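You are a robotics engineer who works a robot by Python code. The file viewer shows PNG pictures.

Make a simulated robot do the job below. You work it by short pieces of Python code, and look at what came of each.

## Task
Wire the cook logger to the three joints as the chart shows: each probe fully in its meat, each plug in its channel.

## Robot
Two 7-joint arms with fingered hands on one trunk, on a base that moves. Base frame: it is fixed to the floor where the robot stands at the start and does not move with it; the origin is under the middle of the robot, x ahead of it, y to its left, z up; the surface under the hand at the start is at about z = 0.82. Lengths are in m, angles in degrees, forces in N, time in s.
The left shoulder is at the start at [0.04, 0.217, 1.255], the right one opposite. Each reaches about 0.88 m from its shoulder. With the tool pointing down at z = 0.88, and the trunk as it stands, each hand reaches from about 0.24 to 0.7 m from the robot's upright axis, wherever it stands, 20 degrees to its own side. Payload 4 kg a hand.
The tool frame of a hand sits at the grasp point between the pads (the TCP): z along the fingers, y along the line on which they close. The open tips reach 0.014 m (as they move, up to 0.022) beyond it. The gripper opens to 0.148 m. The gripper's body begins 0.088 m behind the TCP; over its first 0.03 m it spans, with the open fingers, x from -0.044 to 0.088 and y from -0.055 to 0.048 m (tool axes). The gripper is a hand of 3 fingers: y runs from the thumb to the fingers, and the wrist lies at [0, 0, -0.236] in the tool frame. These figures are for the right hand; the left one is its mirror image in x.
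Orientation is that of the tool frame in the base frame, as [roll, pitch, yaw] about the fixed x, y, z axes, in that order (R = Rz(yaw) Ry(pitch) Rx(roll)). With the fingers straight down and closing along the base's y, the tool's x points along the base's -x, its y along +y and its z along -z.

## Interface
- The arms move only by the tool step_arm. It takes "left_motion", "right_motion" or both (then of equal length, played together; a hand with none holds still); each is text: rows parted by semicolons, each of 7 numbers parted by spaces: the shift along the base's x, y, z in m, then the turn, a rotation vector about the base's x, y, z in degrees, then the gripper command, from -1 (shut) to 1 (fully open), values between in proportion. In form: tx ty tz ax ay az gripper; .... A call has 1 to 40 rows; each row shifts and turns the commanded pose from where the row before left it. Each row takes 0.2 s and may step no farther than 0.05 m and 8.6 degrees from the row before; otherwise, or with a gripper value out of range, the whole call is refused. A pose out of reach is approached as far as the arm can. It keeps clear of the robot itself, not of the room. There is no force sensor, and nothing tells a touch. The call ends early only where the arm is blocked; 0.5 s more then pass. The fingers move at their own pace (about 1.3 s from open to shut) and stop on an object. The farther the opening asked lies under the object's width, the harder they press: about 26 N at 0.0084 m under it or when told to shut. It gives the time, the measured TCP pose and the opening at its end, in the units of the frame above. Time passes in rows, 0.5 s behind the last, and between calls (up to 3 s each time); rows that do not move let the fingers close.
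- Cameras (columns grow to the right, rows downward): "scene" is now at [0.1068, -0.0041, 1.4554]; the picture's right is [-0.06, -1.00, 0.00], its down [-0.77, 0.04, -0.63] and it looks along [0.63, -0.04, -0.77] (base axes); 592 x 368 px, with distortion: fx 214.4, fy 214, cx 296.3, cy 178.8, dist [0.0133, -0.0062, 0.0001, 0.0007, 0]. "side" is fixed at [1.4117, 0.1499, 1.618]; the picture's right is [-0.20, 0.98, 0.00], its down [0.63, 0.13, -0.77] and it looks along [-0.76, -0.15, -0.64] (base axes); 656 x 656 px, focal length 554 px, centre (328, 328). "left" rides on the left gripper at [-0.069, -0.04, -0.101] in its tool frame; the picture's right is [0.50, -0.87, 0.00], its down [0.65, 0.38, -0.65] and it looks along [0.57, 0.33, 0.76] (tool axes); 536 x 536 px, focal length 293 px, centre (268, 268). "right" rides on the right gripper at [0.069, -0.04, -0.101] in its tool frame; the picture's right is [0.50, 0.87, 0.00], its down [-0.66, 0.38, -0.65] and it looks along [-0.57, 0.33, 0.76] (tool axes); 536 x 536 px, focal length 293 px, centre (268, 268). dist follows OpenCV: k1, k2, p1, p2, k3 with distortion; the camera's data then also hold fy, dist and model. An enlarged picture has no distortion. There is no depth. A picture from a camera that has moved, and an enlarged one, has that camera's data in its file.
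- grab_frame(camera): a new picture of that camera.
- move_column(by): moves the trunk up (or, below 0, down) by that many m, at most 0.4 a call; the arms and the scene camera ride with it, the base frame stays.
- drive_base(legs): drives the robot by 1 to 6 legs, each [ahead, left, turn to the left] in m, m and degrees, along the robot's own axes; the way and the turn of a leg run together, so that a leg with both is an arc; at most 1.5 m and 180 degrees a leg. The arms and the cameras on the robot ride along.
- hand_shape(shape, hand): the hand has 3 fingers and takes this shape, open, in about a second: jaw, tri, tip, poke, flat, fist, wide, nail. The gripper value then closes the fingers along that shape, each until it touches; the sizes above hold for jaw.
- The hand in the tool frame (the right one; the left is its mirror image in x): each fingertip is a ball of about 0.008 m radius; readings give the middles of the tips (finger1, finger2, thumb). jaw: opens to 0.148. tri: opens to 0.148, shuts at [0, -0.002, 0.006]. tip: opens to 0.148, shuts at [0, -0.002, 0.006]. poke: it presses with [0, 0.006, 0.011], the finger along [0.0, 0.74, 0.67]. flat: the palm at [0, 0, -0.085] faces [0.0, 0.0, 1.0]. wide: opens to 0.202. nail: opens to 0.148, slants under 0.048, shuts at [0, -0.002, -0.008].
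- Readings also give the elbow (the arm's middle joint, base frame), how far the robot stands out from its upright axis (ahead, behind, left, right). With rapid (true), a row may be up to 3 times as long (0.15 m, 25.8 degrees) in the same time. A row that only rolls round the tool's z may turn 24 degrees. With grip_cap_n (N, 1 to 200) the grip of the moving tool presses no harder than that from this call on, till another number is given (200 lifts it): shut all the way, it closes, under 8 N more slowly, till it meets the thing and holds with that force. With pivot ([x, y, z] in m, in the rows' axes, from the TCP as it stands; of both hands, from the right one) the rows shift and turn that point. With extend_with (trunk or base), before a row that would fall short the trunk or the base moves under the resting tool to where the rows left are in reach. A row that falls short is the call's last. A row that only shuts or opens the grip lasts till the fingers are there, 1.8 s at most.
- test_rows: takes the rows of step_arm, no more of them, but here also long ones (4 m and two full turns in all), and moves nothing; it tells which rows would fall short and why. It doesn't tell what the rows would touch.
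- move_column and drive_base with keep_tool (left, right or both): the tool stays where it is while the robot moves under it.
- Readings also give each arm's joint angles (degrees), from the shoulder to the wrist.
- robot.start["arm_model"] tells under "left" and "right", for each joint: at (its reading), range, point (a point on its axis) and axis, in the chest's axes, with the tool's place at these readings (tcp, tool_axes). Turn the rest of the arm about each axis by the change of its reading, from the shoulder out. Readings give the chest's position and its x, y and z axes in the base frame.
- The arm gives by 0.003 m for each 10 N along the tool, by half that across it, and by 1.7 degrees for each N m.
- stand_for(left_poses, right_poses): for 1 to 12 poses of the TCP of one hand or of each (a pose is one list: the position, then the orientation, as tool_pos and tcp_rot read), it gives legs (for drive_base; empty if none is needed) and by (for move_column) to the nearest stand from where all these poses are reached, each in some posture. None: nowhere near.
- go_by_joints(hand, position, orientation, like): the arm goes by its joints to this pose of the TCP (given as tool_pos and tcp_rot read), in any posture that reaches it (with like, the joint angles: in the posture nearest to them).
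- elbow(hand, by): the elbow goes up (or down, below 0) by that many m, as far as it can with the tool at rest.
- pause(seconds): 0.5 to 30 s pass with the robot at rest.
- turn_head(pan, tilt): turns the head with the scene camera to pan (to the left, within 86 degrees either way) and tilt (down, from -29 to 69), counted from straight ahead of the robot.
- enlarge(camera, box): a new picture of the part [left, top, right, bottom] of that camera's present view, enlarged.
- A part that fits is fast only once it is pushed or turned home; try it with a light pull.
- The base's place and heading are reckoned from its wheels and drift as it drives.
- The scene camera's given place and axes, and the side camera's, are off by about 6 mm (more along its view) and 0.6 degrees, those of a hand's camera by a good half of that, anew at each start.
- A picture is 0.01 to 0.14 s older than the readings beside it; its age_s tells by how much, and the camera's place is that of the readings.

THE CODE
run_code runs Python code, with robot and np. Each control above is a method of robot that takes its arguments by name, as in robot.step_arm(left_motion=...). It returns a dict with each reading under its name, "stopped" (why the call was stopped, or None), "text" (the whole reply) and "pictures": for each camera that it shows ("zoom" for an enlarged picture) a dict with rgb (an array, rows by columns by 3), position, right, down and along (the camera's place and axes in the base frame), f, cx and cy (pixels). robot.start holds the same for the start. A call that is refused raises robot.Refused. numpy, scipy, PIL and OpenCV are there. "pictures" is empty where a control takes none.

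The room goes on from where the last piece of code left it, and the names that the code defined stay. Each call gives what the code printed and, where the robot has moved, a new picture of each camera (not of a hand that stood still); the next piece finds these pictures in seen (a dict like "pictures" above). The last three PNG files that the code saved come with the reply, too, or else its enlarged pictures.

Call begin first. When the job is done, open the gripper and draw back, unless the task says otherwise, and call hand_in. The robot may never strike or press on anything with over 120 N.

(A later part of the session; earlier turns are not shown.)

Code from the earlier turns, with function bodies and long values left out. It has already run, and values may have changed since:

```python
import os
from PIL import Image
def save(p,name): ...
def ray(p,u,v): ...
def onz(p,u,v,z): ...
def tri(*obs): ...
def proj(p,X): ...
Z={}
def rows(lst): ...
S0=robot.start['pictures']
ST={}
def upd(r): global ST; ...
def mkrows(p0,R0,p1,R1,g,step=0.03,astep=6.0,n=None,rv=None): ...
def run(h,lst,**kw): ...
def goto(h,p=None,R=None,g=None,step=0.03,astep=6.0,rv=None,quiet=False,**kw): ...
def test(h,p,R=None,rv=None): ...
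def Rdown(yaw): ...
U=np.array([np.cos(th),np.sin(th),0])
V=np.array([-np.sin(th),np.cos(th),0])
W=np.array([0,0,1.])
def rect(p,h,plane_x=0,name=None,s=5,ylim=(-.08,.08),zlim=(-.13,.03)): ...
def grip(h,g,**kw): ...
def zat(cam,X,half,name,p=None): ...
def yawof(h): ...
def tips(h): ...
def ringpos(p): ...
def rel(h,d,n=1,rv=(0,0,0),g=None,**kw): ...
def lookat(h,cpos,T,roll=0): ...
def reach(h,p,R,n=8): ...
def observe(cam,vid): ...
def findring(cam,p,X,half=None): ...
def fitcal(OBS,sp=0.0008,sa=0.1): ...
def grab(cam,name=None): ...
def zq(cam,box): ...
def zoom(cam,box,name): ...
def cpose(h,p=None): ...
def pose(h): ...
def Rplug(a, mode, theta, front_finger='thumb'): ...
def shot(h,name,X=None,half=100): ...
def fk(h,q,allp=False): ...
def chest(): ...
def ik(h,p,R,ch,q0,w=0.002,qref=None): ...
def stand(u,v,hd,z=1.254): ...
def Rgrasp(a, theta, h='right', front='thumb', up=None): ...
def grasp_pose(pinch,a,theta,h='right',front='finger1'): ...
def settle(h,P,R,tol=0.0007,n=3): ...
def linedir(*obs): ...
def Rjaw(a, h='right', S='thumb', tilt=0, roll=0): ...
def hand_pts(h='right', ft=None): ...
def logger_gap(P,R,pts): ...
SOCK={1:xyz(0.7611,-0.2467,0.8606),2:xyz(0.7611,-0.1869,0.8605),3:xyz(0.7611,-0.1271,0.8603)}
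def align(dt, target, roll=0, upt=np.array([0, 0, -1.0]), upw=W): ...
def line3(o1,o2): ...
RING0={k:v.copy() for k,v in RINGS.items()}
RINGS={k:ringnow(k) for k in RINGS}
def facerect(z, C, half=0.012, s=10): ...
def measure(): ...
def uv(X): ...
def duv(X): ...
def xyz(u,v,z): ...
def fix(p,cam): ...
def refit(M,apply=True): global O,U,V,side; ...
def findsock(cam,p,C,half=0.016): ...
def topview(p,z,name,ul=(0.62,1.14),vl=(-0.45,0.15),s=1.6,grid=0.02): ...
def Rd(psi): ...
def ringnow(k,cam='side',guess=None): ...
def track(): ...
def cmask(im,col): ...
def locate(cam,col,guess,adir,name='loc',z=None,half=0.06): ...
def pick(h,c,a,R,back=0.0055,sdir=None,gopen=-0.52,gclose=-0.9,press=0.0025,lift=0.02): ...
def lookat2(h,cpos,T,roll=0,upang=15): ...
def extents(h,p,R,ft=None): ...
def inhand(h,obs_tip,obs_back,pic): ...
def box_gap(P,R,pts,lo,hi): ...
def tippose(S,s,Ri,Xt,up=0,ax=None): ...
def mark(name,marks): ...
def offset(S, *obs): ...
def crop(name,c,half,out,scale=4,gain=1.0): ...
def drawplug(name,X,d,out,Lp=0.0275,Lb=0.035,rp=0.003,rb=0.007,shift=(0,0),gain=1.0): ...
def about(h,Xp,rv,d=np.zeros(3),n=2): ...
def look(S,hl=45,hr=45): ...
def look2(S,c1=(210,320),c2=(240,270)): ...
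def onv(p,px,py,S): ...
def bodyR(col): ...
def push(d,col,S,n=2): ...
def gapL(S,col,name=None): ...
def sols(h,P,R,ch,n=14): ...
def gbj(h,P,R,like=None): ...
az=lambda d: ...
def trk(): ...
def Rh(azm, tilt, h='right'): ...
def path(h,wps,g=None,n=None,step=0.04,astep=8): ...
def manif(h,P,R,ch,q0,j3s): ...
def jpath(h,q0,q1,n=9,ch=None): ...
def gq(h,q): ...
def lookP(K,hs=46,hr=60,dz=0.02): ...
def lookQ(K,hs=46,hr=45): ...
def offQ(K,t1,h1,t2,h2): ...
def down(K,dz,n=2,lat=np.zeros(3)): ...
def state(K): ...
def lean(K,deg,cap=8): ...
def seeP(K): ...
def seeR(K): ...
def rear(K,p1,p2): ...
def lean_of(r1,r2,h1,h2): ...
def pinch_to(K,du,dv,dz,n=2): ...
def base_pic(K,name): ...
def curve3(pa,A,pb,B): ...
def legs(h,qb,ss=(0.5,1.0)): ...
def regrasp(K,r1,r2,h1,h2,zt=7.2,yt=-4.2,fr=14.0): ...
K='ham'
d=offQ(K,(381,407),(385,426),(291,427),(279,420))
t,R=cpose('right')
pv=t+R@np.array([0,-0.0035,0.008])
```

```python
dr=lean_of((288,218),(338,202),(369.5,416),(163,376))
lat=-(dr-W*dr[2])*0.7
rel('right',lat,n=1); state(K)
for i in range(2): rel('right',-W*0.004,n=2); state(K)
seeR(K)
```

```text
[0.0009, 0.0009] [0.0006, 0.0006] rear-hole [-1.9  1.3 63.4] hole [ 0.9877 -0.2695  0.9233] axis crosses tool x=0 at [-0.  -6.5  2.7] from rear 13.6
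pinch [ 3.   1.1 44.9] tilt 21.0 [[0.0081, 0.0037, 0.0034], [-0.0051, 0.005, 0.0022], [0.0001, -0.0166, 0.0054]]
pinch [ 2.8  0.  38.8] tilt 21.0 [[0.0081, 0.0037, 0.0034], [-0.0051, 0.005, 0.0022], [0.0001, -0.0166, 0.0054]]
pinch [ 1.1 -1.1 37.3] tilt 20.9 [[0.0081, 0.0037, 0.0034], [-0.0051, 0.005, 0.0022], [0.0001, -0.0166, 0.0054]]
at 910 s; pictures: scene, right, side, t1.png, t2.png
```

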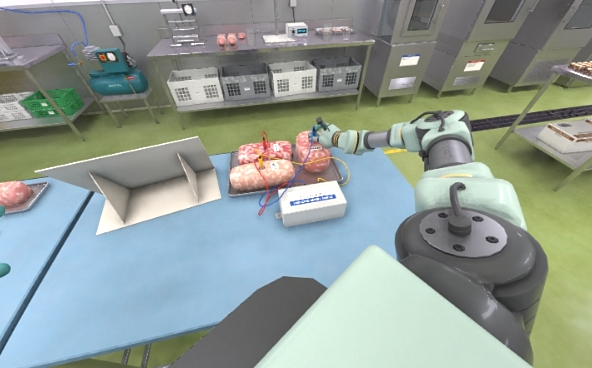

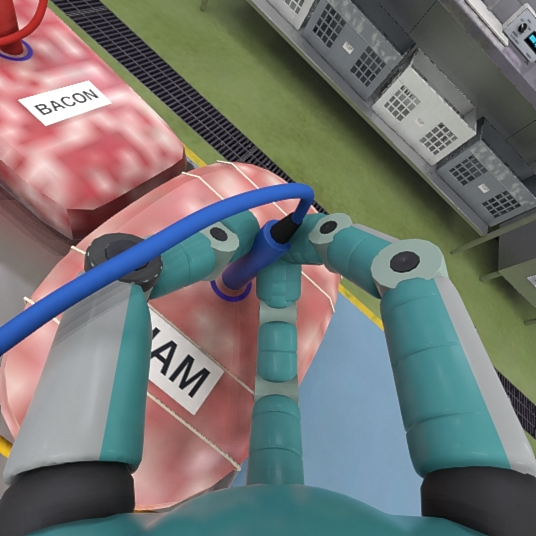

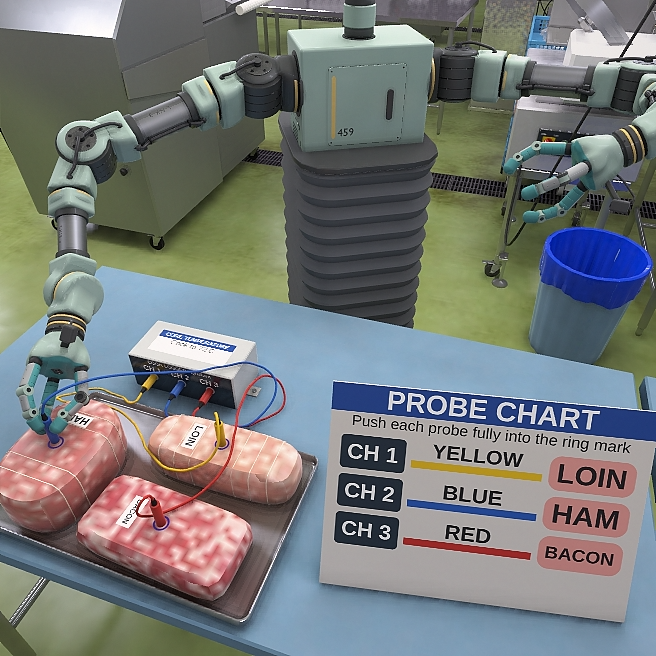

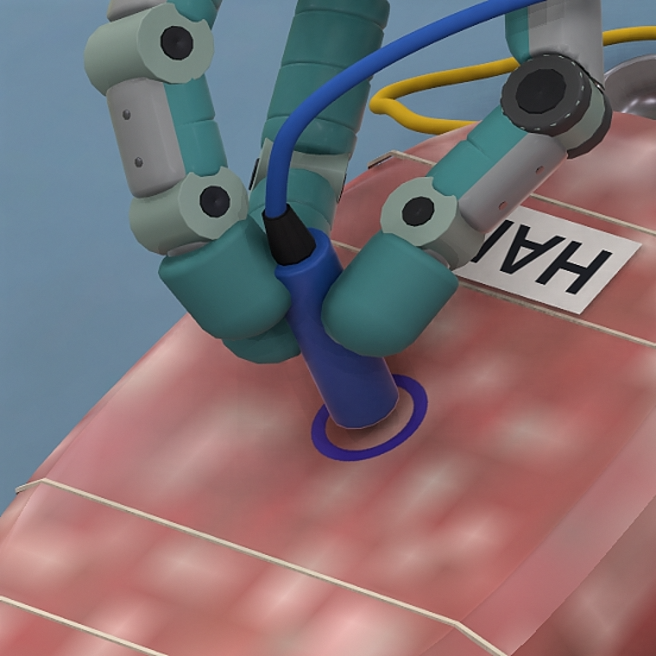

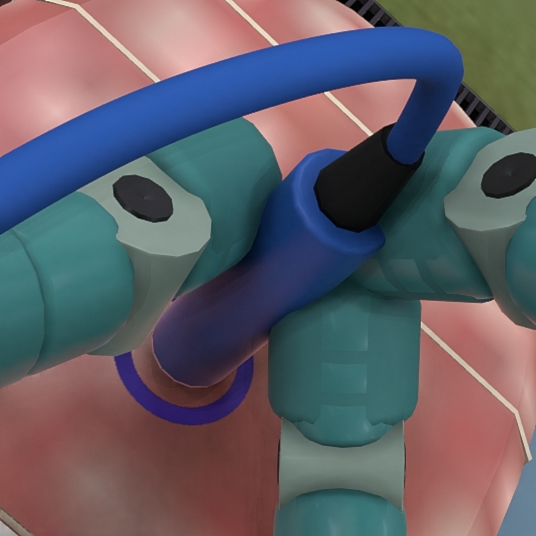

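```python
for i,nm in enumerate(('c1','c2','c3')):
    rel('right',-W*0.0027,n=2); state(K); base_pic(K,nm)
```

```text
pinch [ 1.7 -0.5 32.6] tilt 20.9 [[0.0081, 0.0037, 0.0034], [-0.0051, 0.005, 0.0022], [0.0001, -0.0166, 0.0054]]
pinch [ 1.4 -0.4 32.5] tilt 20.7 [[0.0081, 0.0037, 0.0034], [-0.0051, 0.005, 0.0022], [0.0001, -0.0166, 0.0054]]
pinch [ 2.8 -0.7 33.9] tilt 20.5 [[0.0081, 0.0037, 0.0034], [-0.0051, 0.005, 0.0022], [0.0001, -0.0166, 0.0054]]
at 912 s; pictures: scene, right, side, c1.png, c2.png, c3.png
```

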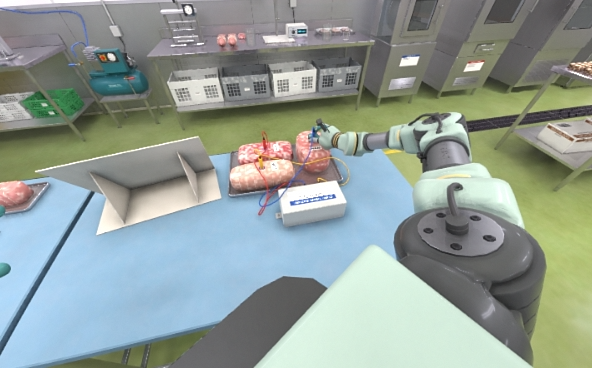

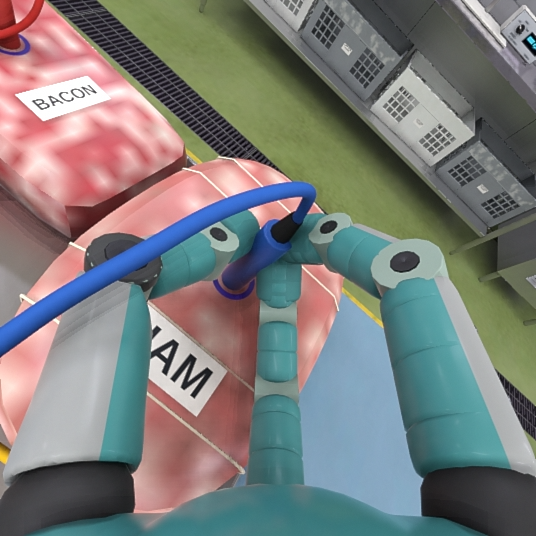

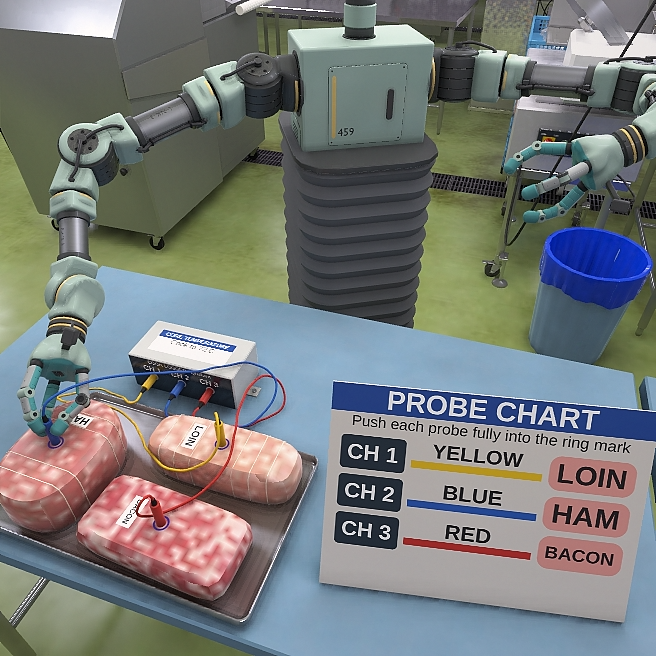

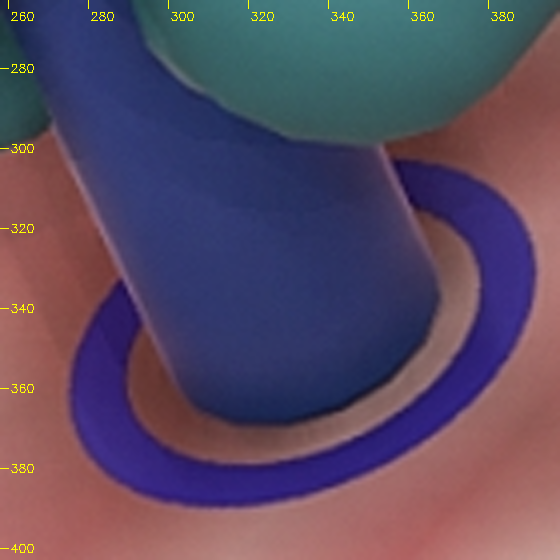

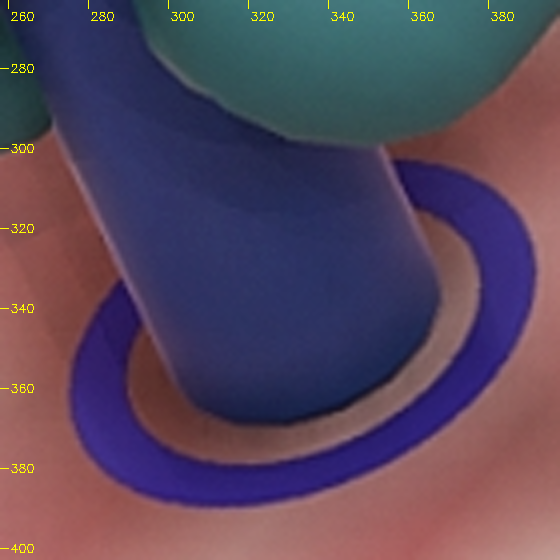

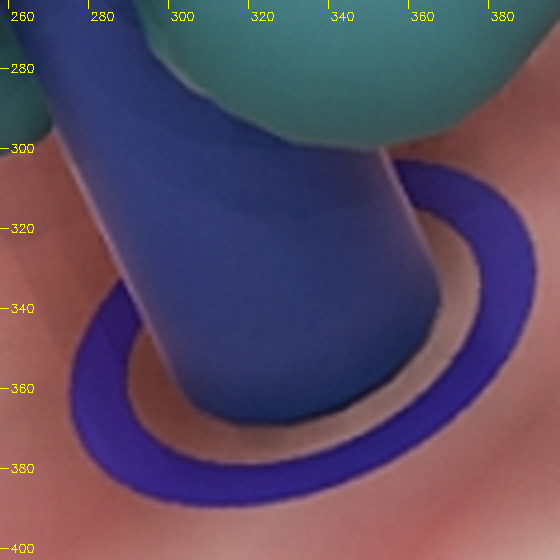

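```python
rel('right',W*0.0095,n=2); state(K)
grip('right',-0.9,grip_cap_n=3)
rel('right',W*0.005,n=2); state(K); base_pic(K,'c1')
grip('right',-0.58,grip_cap_n=200)
t,R=pose('right')
rel('right',-R[:,2]*0.035,n=4); state(K)
rel('right',-az(20)*0.03-V*0.05+W*0.008,n=5)
zat('side',xyz(0.93,-0.24,0.95),100,'s1')
```

```text
pinch [ 2.3  0.3 33.4] tilt 21.2 [[0.0076, 0.0038, 0.0032], [-0.0051, 0.005, 0.0022], [0.0001, -0.0166, 0.0054]]
right w 0.0159 [[0.0091, 0.0047, 0.0043], [-0.0053, 0.0064, 0.0019], [-0.0003, -0.0172, 0.0061]]
pinch [-0.2  1.  36.2] tilt 21.5 [[0.0128, 0.0056, 0.0052], [-0.0107, 0.0088, 0.0039], [0.0004, -0.0172, 0.007]]
right w 0.0306 [[0.0198, 0.0121, 0.0059], [-0.0186, 0.0109, 0.0055], [-0.0005, -0.0238, 0.0058]]
pinch [-30.7 -11.7  49.9] tilt 21.3 [[0.0209, 0.0123, 0.0062], [-0.0195, 0.0123, 0.0061], [-0.0005, -0.0238, 0.0058]]
at 918 s; pictures: scene, right, side, c1.png, s1.png
```

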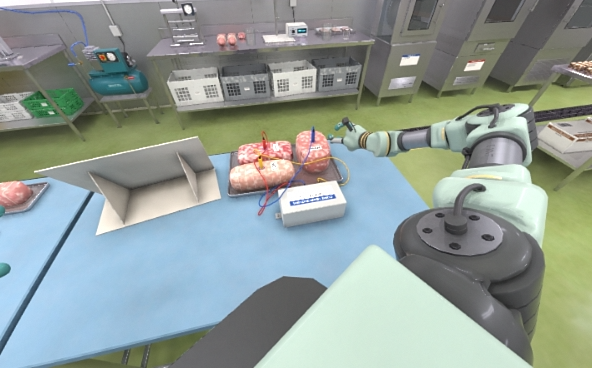

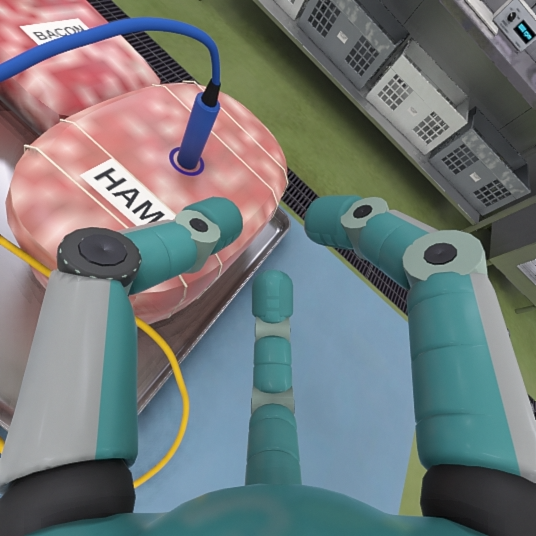

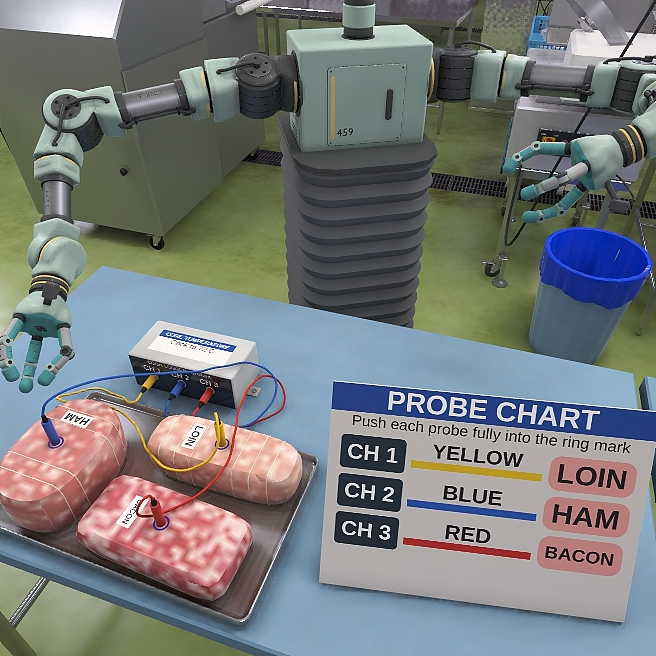

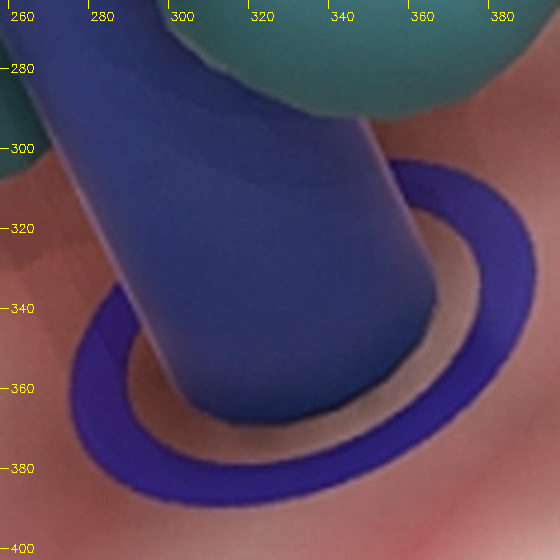

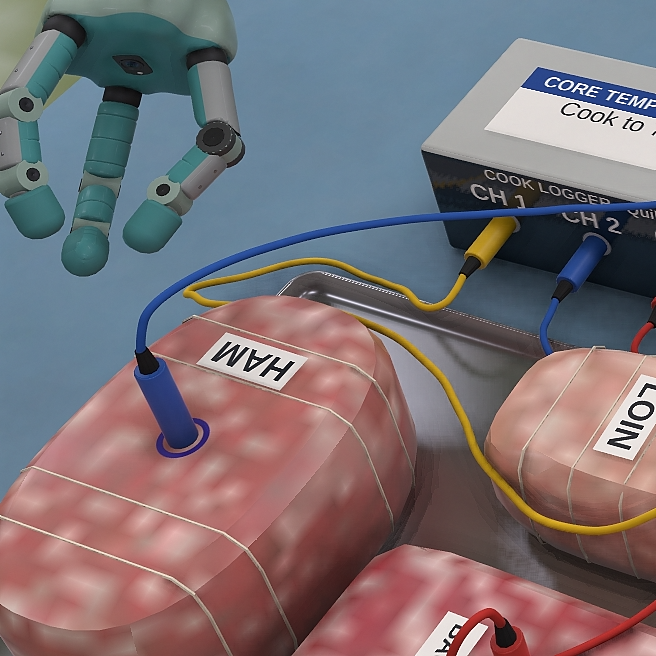

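```python
t,R=pose('right')
goto('right',xyz(0.84,-0.46,1.08),R,g=0.6)
grip('left',1.0)
r=upd(robot.pause(seconds=10))
zat('side',xyz(0.785,-0.187,0.861),50,'s1')
for k in SOCK: print(k,np.round(proj(Z['s1'],SOCK[k])),np.round(proj(Z['s1'],SOCK[k]+U*0.035)))
pr=grab('right'); print(uv(pr['position']),[np.round(proj(pr,SOCK[k])) for k in SOCK])
zat('right',xyz(0.785,-0.187,0.861),70,'s2',pr)
zat('side',xyz(0.93,-0.13,0.9),165,'s3')
```

```text
right at [ 0.792  -0.5436  1.081 ] err mm [0.3 0.2 0.4] deg [-0.2  0.1 -0.1] w 0.118
left w 0.1474 [[-0.0707, 0.0416, 0.0062], [0.0701, 0.0413, 0.0052], [0.0001, -0.0818, 0.0065]]
1 [192. 226.] [126. 308.]
2 [373. 272.] [311. 356.]
3 [559. 319.] [501. 406.]
[ 0.7652 -0.444   1.1782] [array([-114.,  255.]), array([-187.,  203.]), array([-266.,  147.])]
at 932 s; pictures: scene, right, left, side, s1.png, s2.png, s3.png
```

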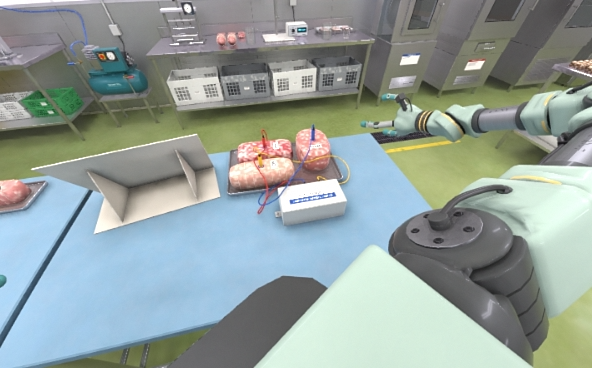

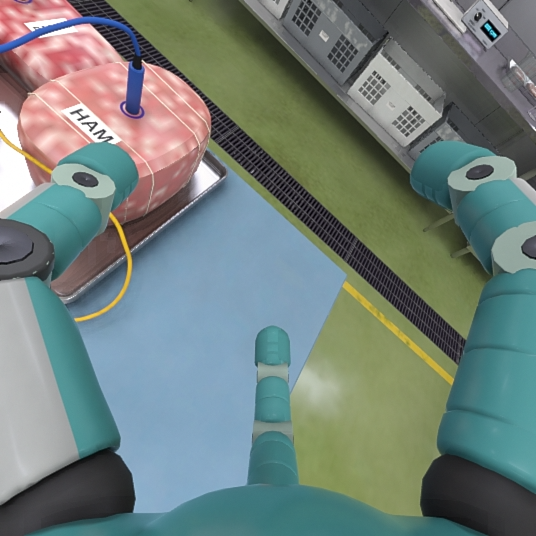

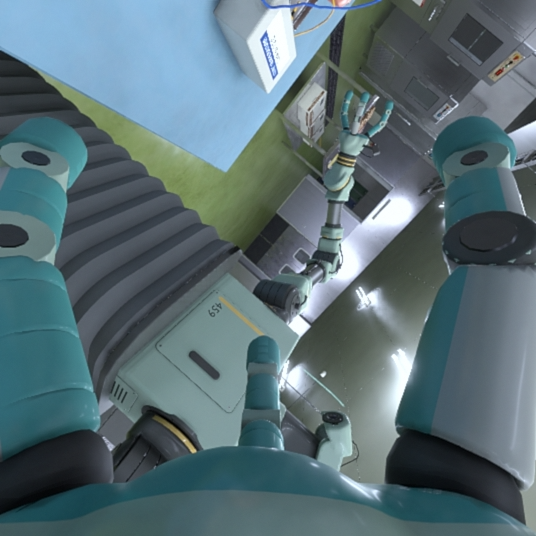

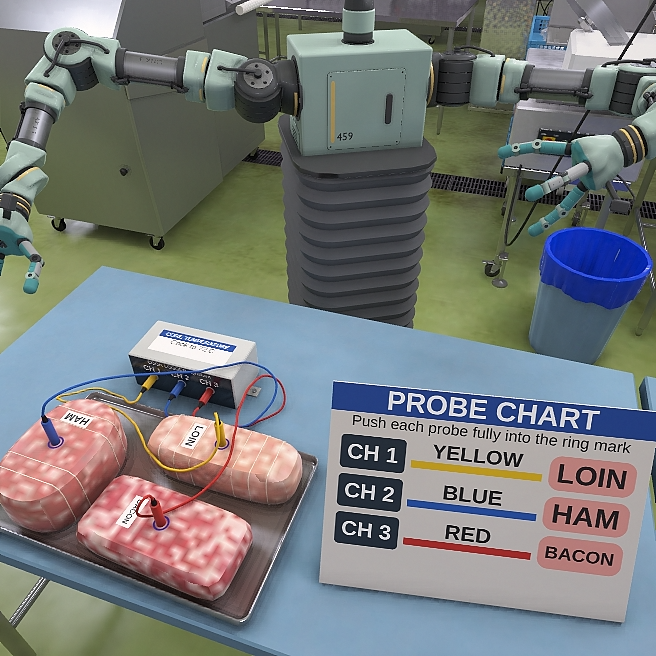

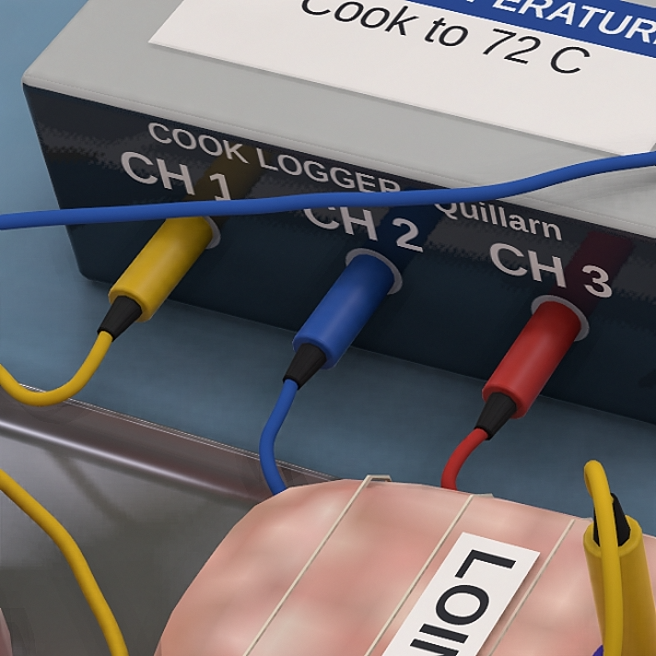

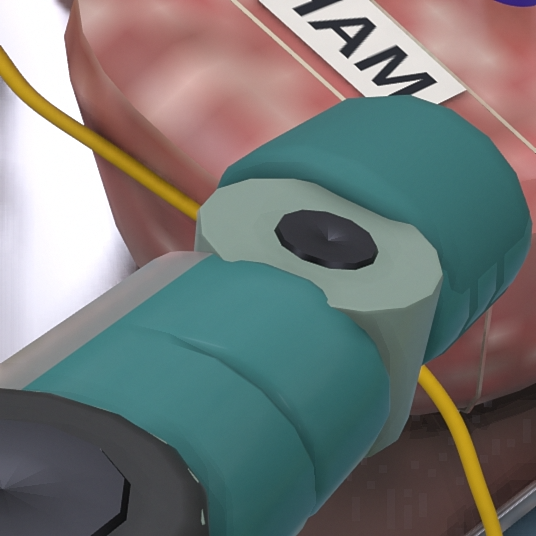

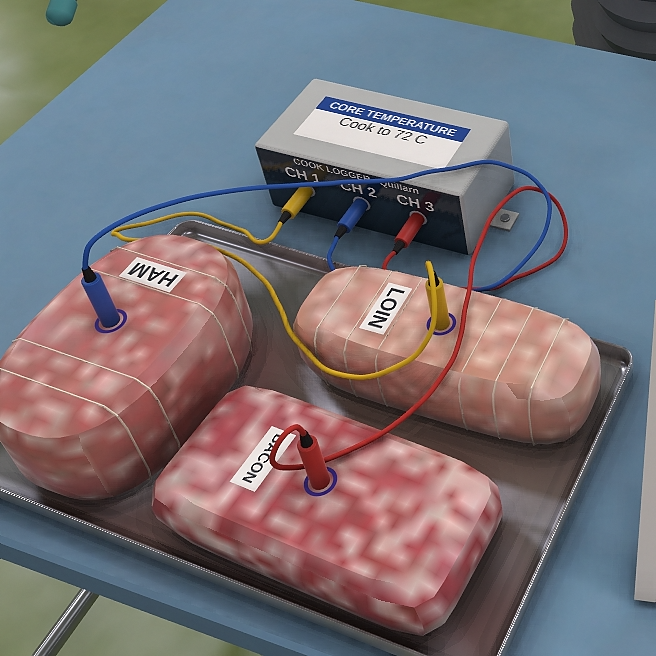

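```python
ims=[]
for k in ('loin','ham','bacon'):
    base_pic(k,'tmpb'); ims.append(np.array(Image.open('tmpb.png').resize((420,420)))); os.remove('tmpb.png')
    print(k,np.round(duv(RINGS[k]-RING0[k])[:2]*1000,1))
Image.fromarray(np.hstack(ims)).save('bases.png')
now=grab('side')
a0=np.array(S0['side']['rgb']).astype(float); a1=now['rgb'].astype(float)
Image.fromarray((0.5*a0+0.5*a1).astype('u1')[260:]).resize((1312,792),Image.LANCZOS).save('blend.png')
print(uv(pose('right')[0]),uv(pose('left')[0]),ST['right_width'],ST['left_width'])
```

```text
loin [30.4  5.9]
ham [21.3  3.3]
bacon [27.7  2.2]
[ 0.8401 -0.4602  1.08  ] [0.4696 0.3586 1.2013] 0.118 0.1474
at 932 s; pictures: bases.png, blend.png
```

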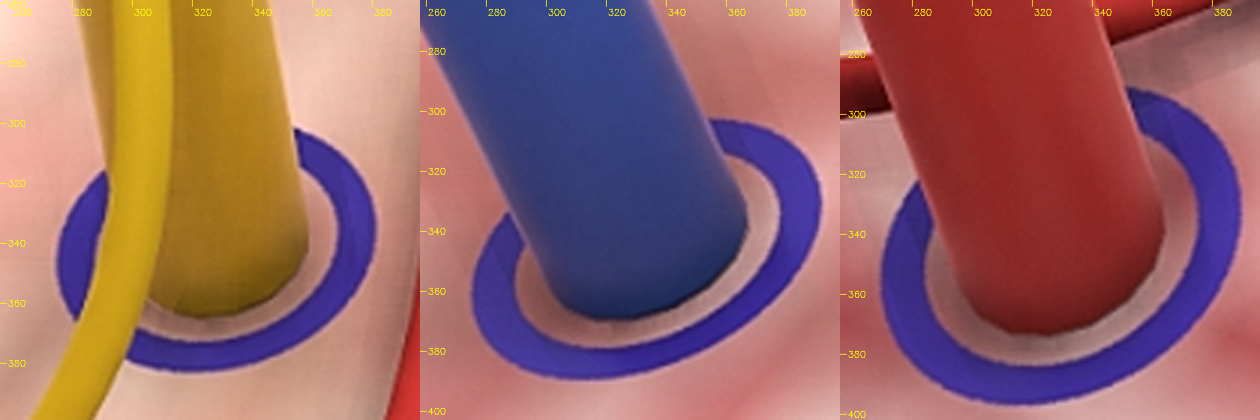

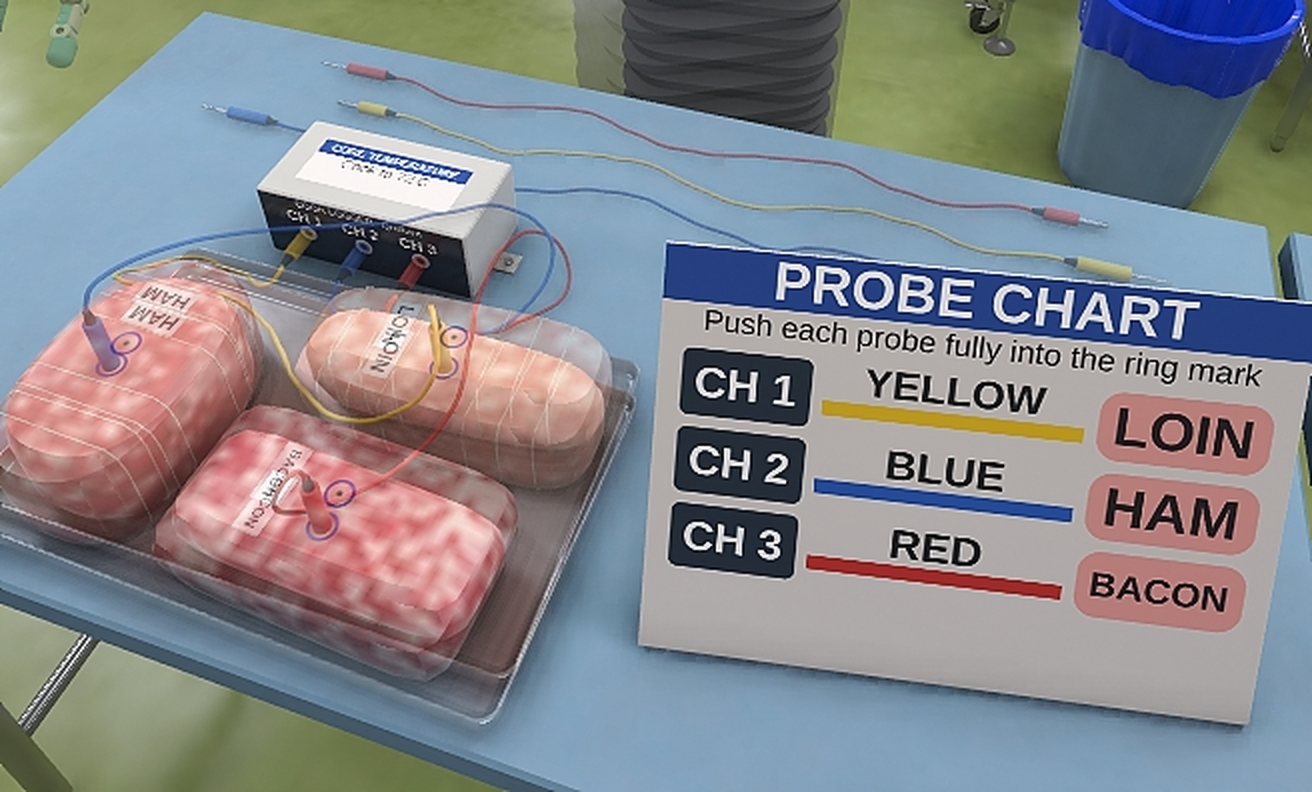

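```python
t,R=pose('right'); P=xyz(0.76,-0.50,1.12)
ok,tt=reach('right',P,R); print(tt)
if ok: goto('right',P,R,g=1.0)
else: grip('right',1.0)
```

```text
every row is in reach
right fingertips at the last pose, as now bent (base frame): [[0.742, -0.601, 1.173], [0.701, -0.611, 1.065], [0.697, -0.508, 1.119]]
right at [ 0.7073 -0.5743  1.1208] err mm [-0.8  1.3  0.2] deg [-0.1 -0.  -0. ] w 0.148
at 933 s; pictures: scene, right, side
```

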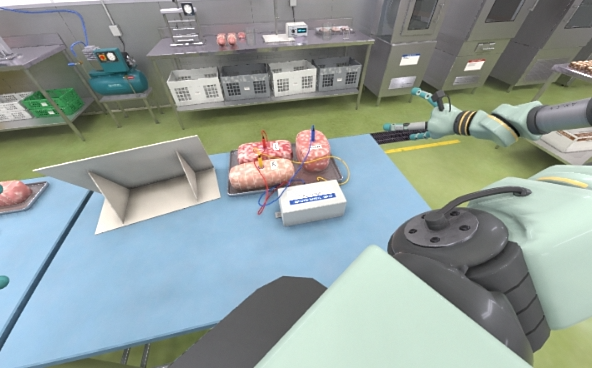

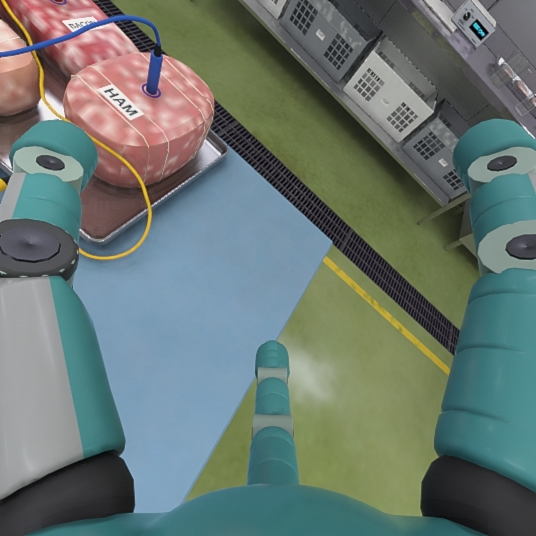

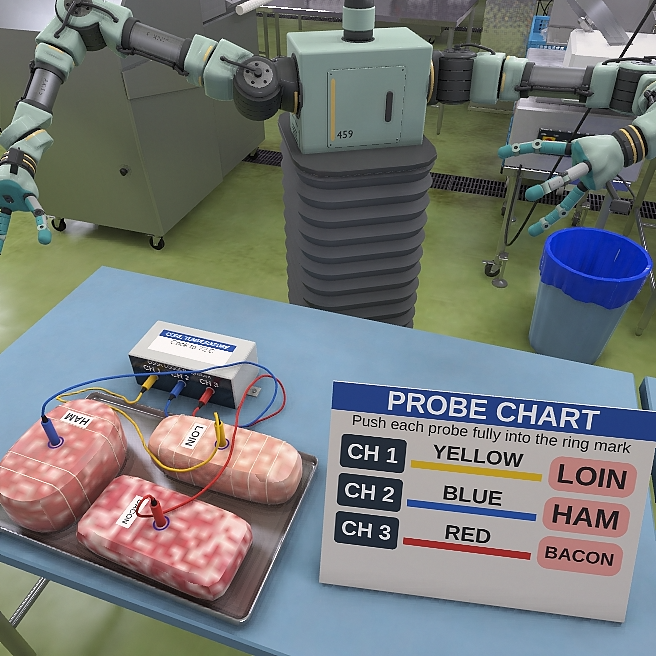

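Request:
hand_in()

```text
Handed in.
```

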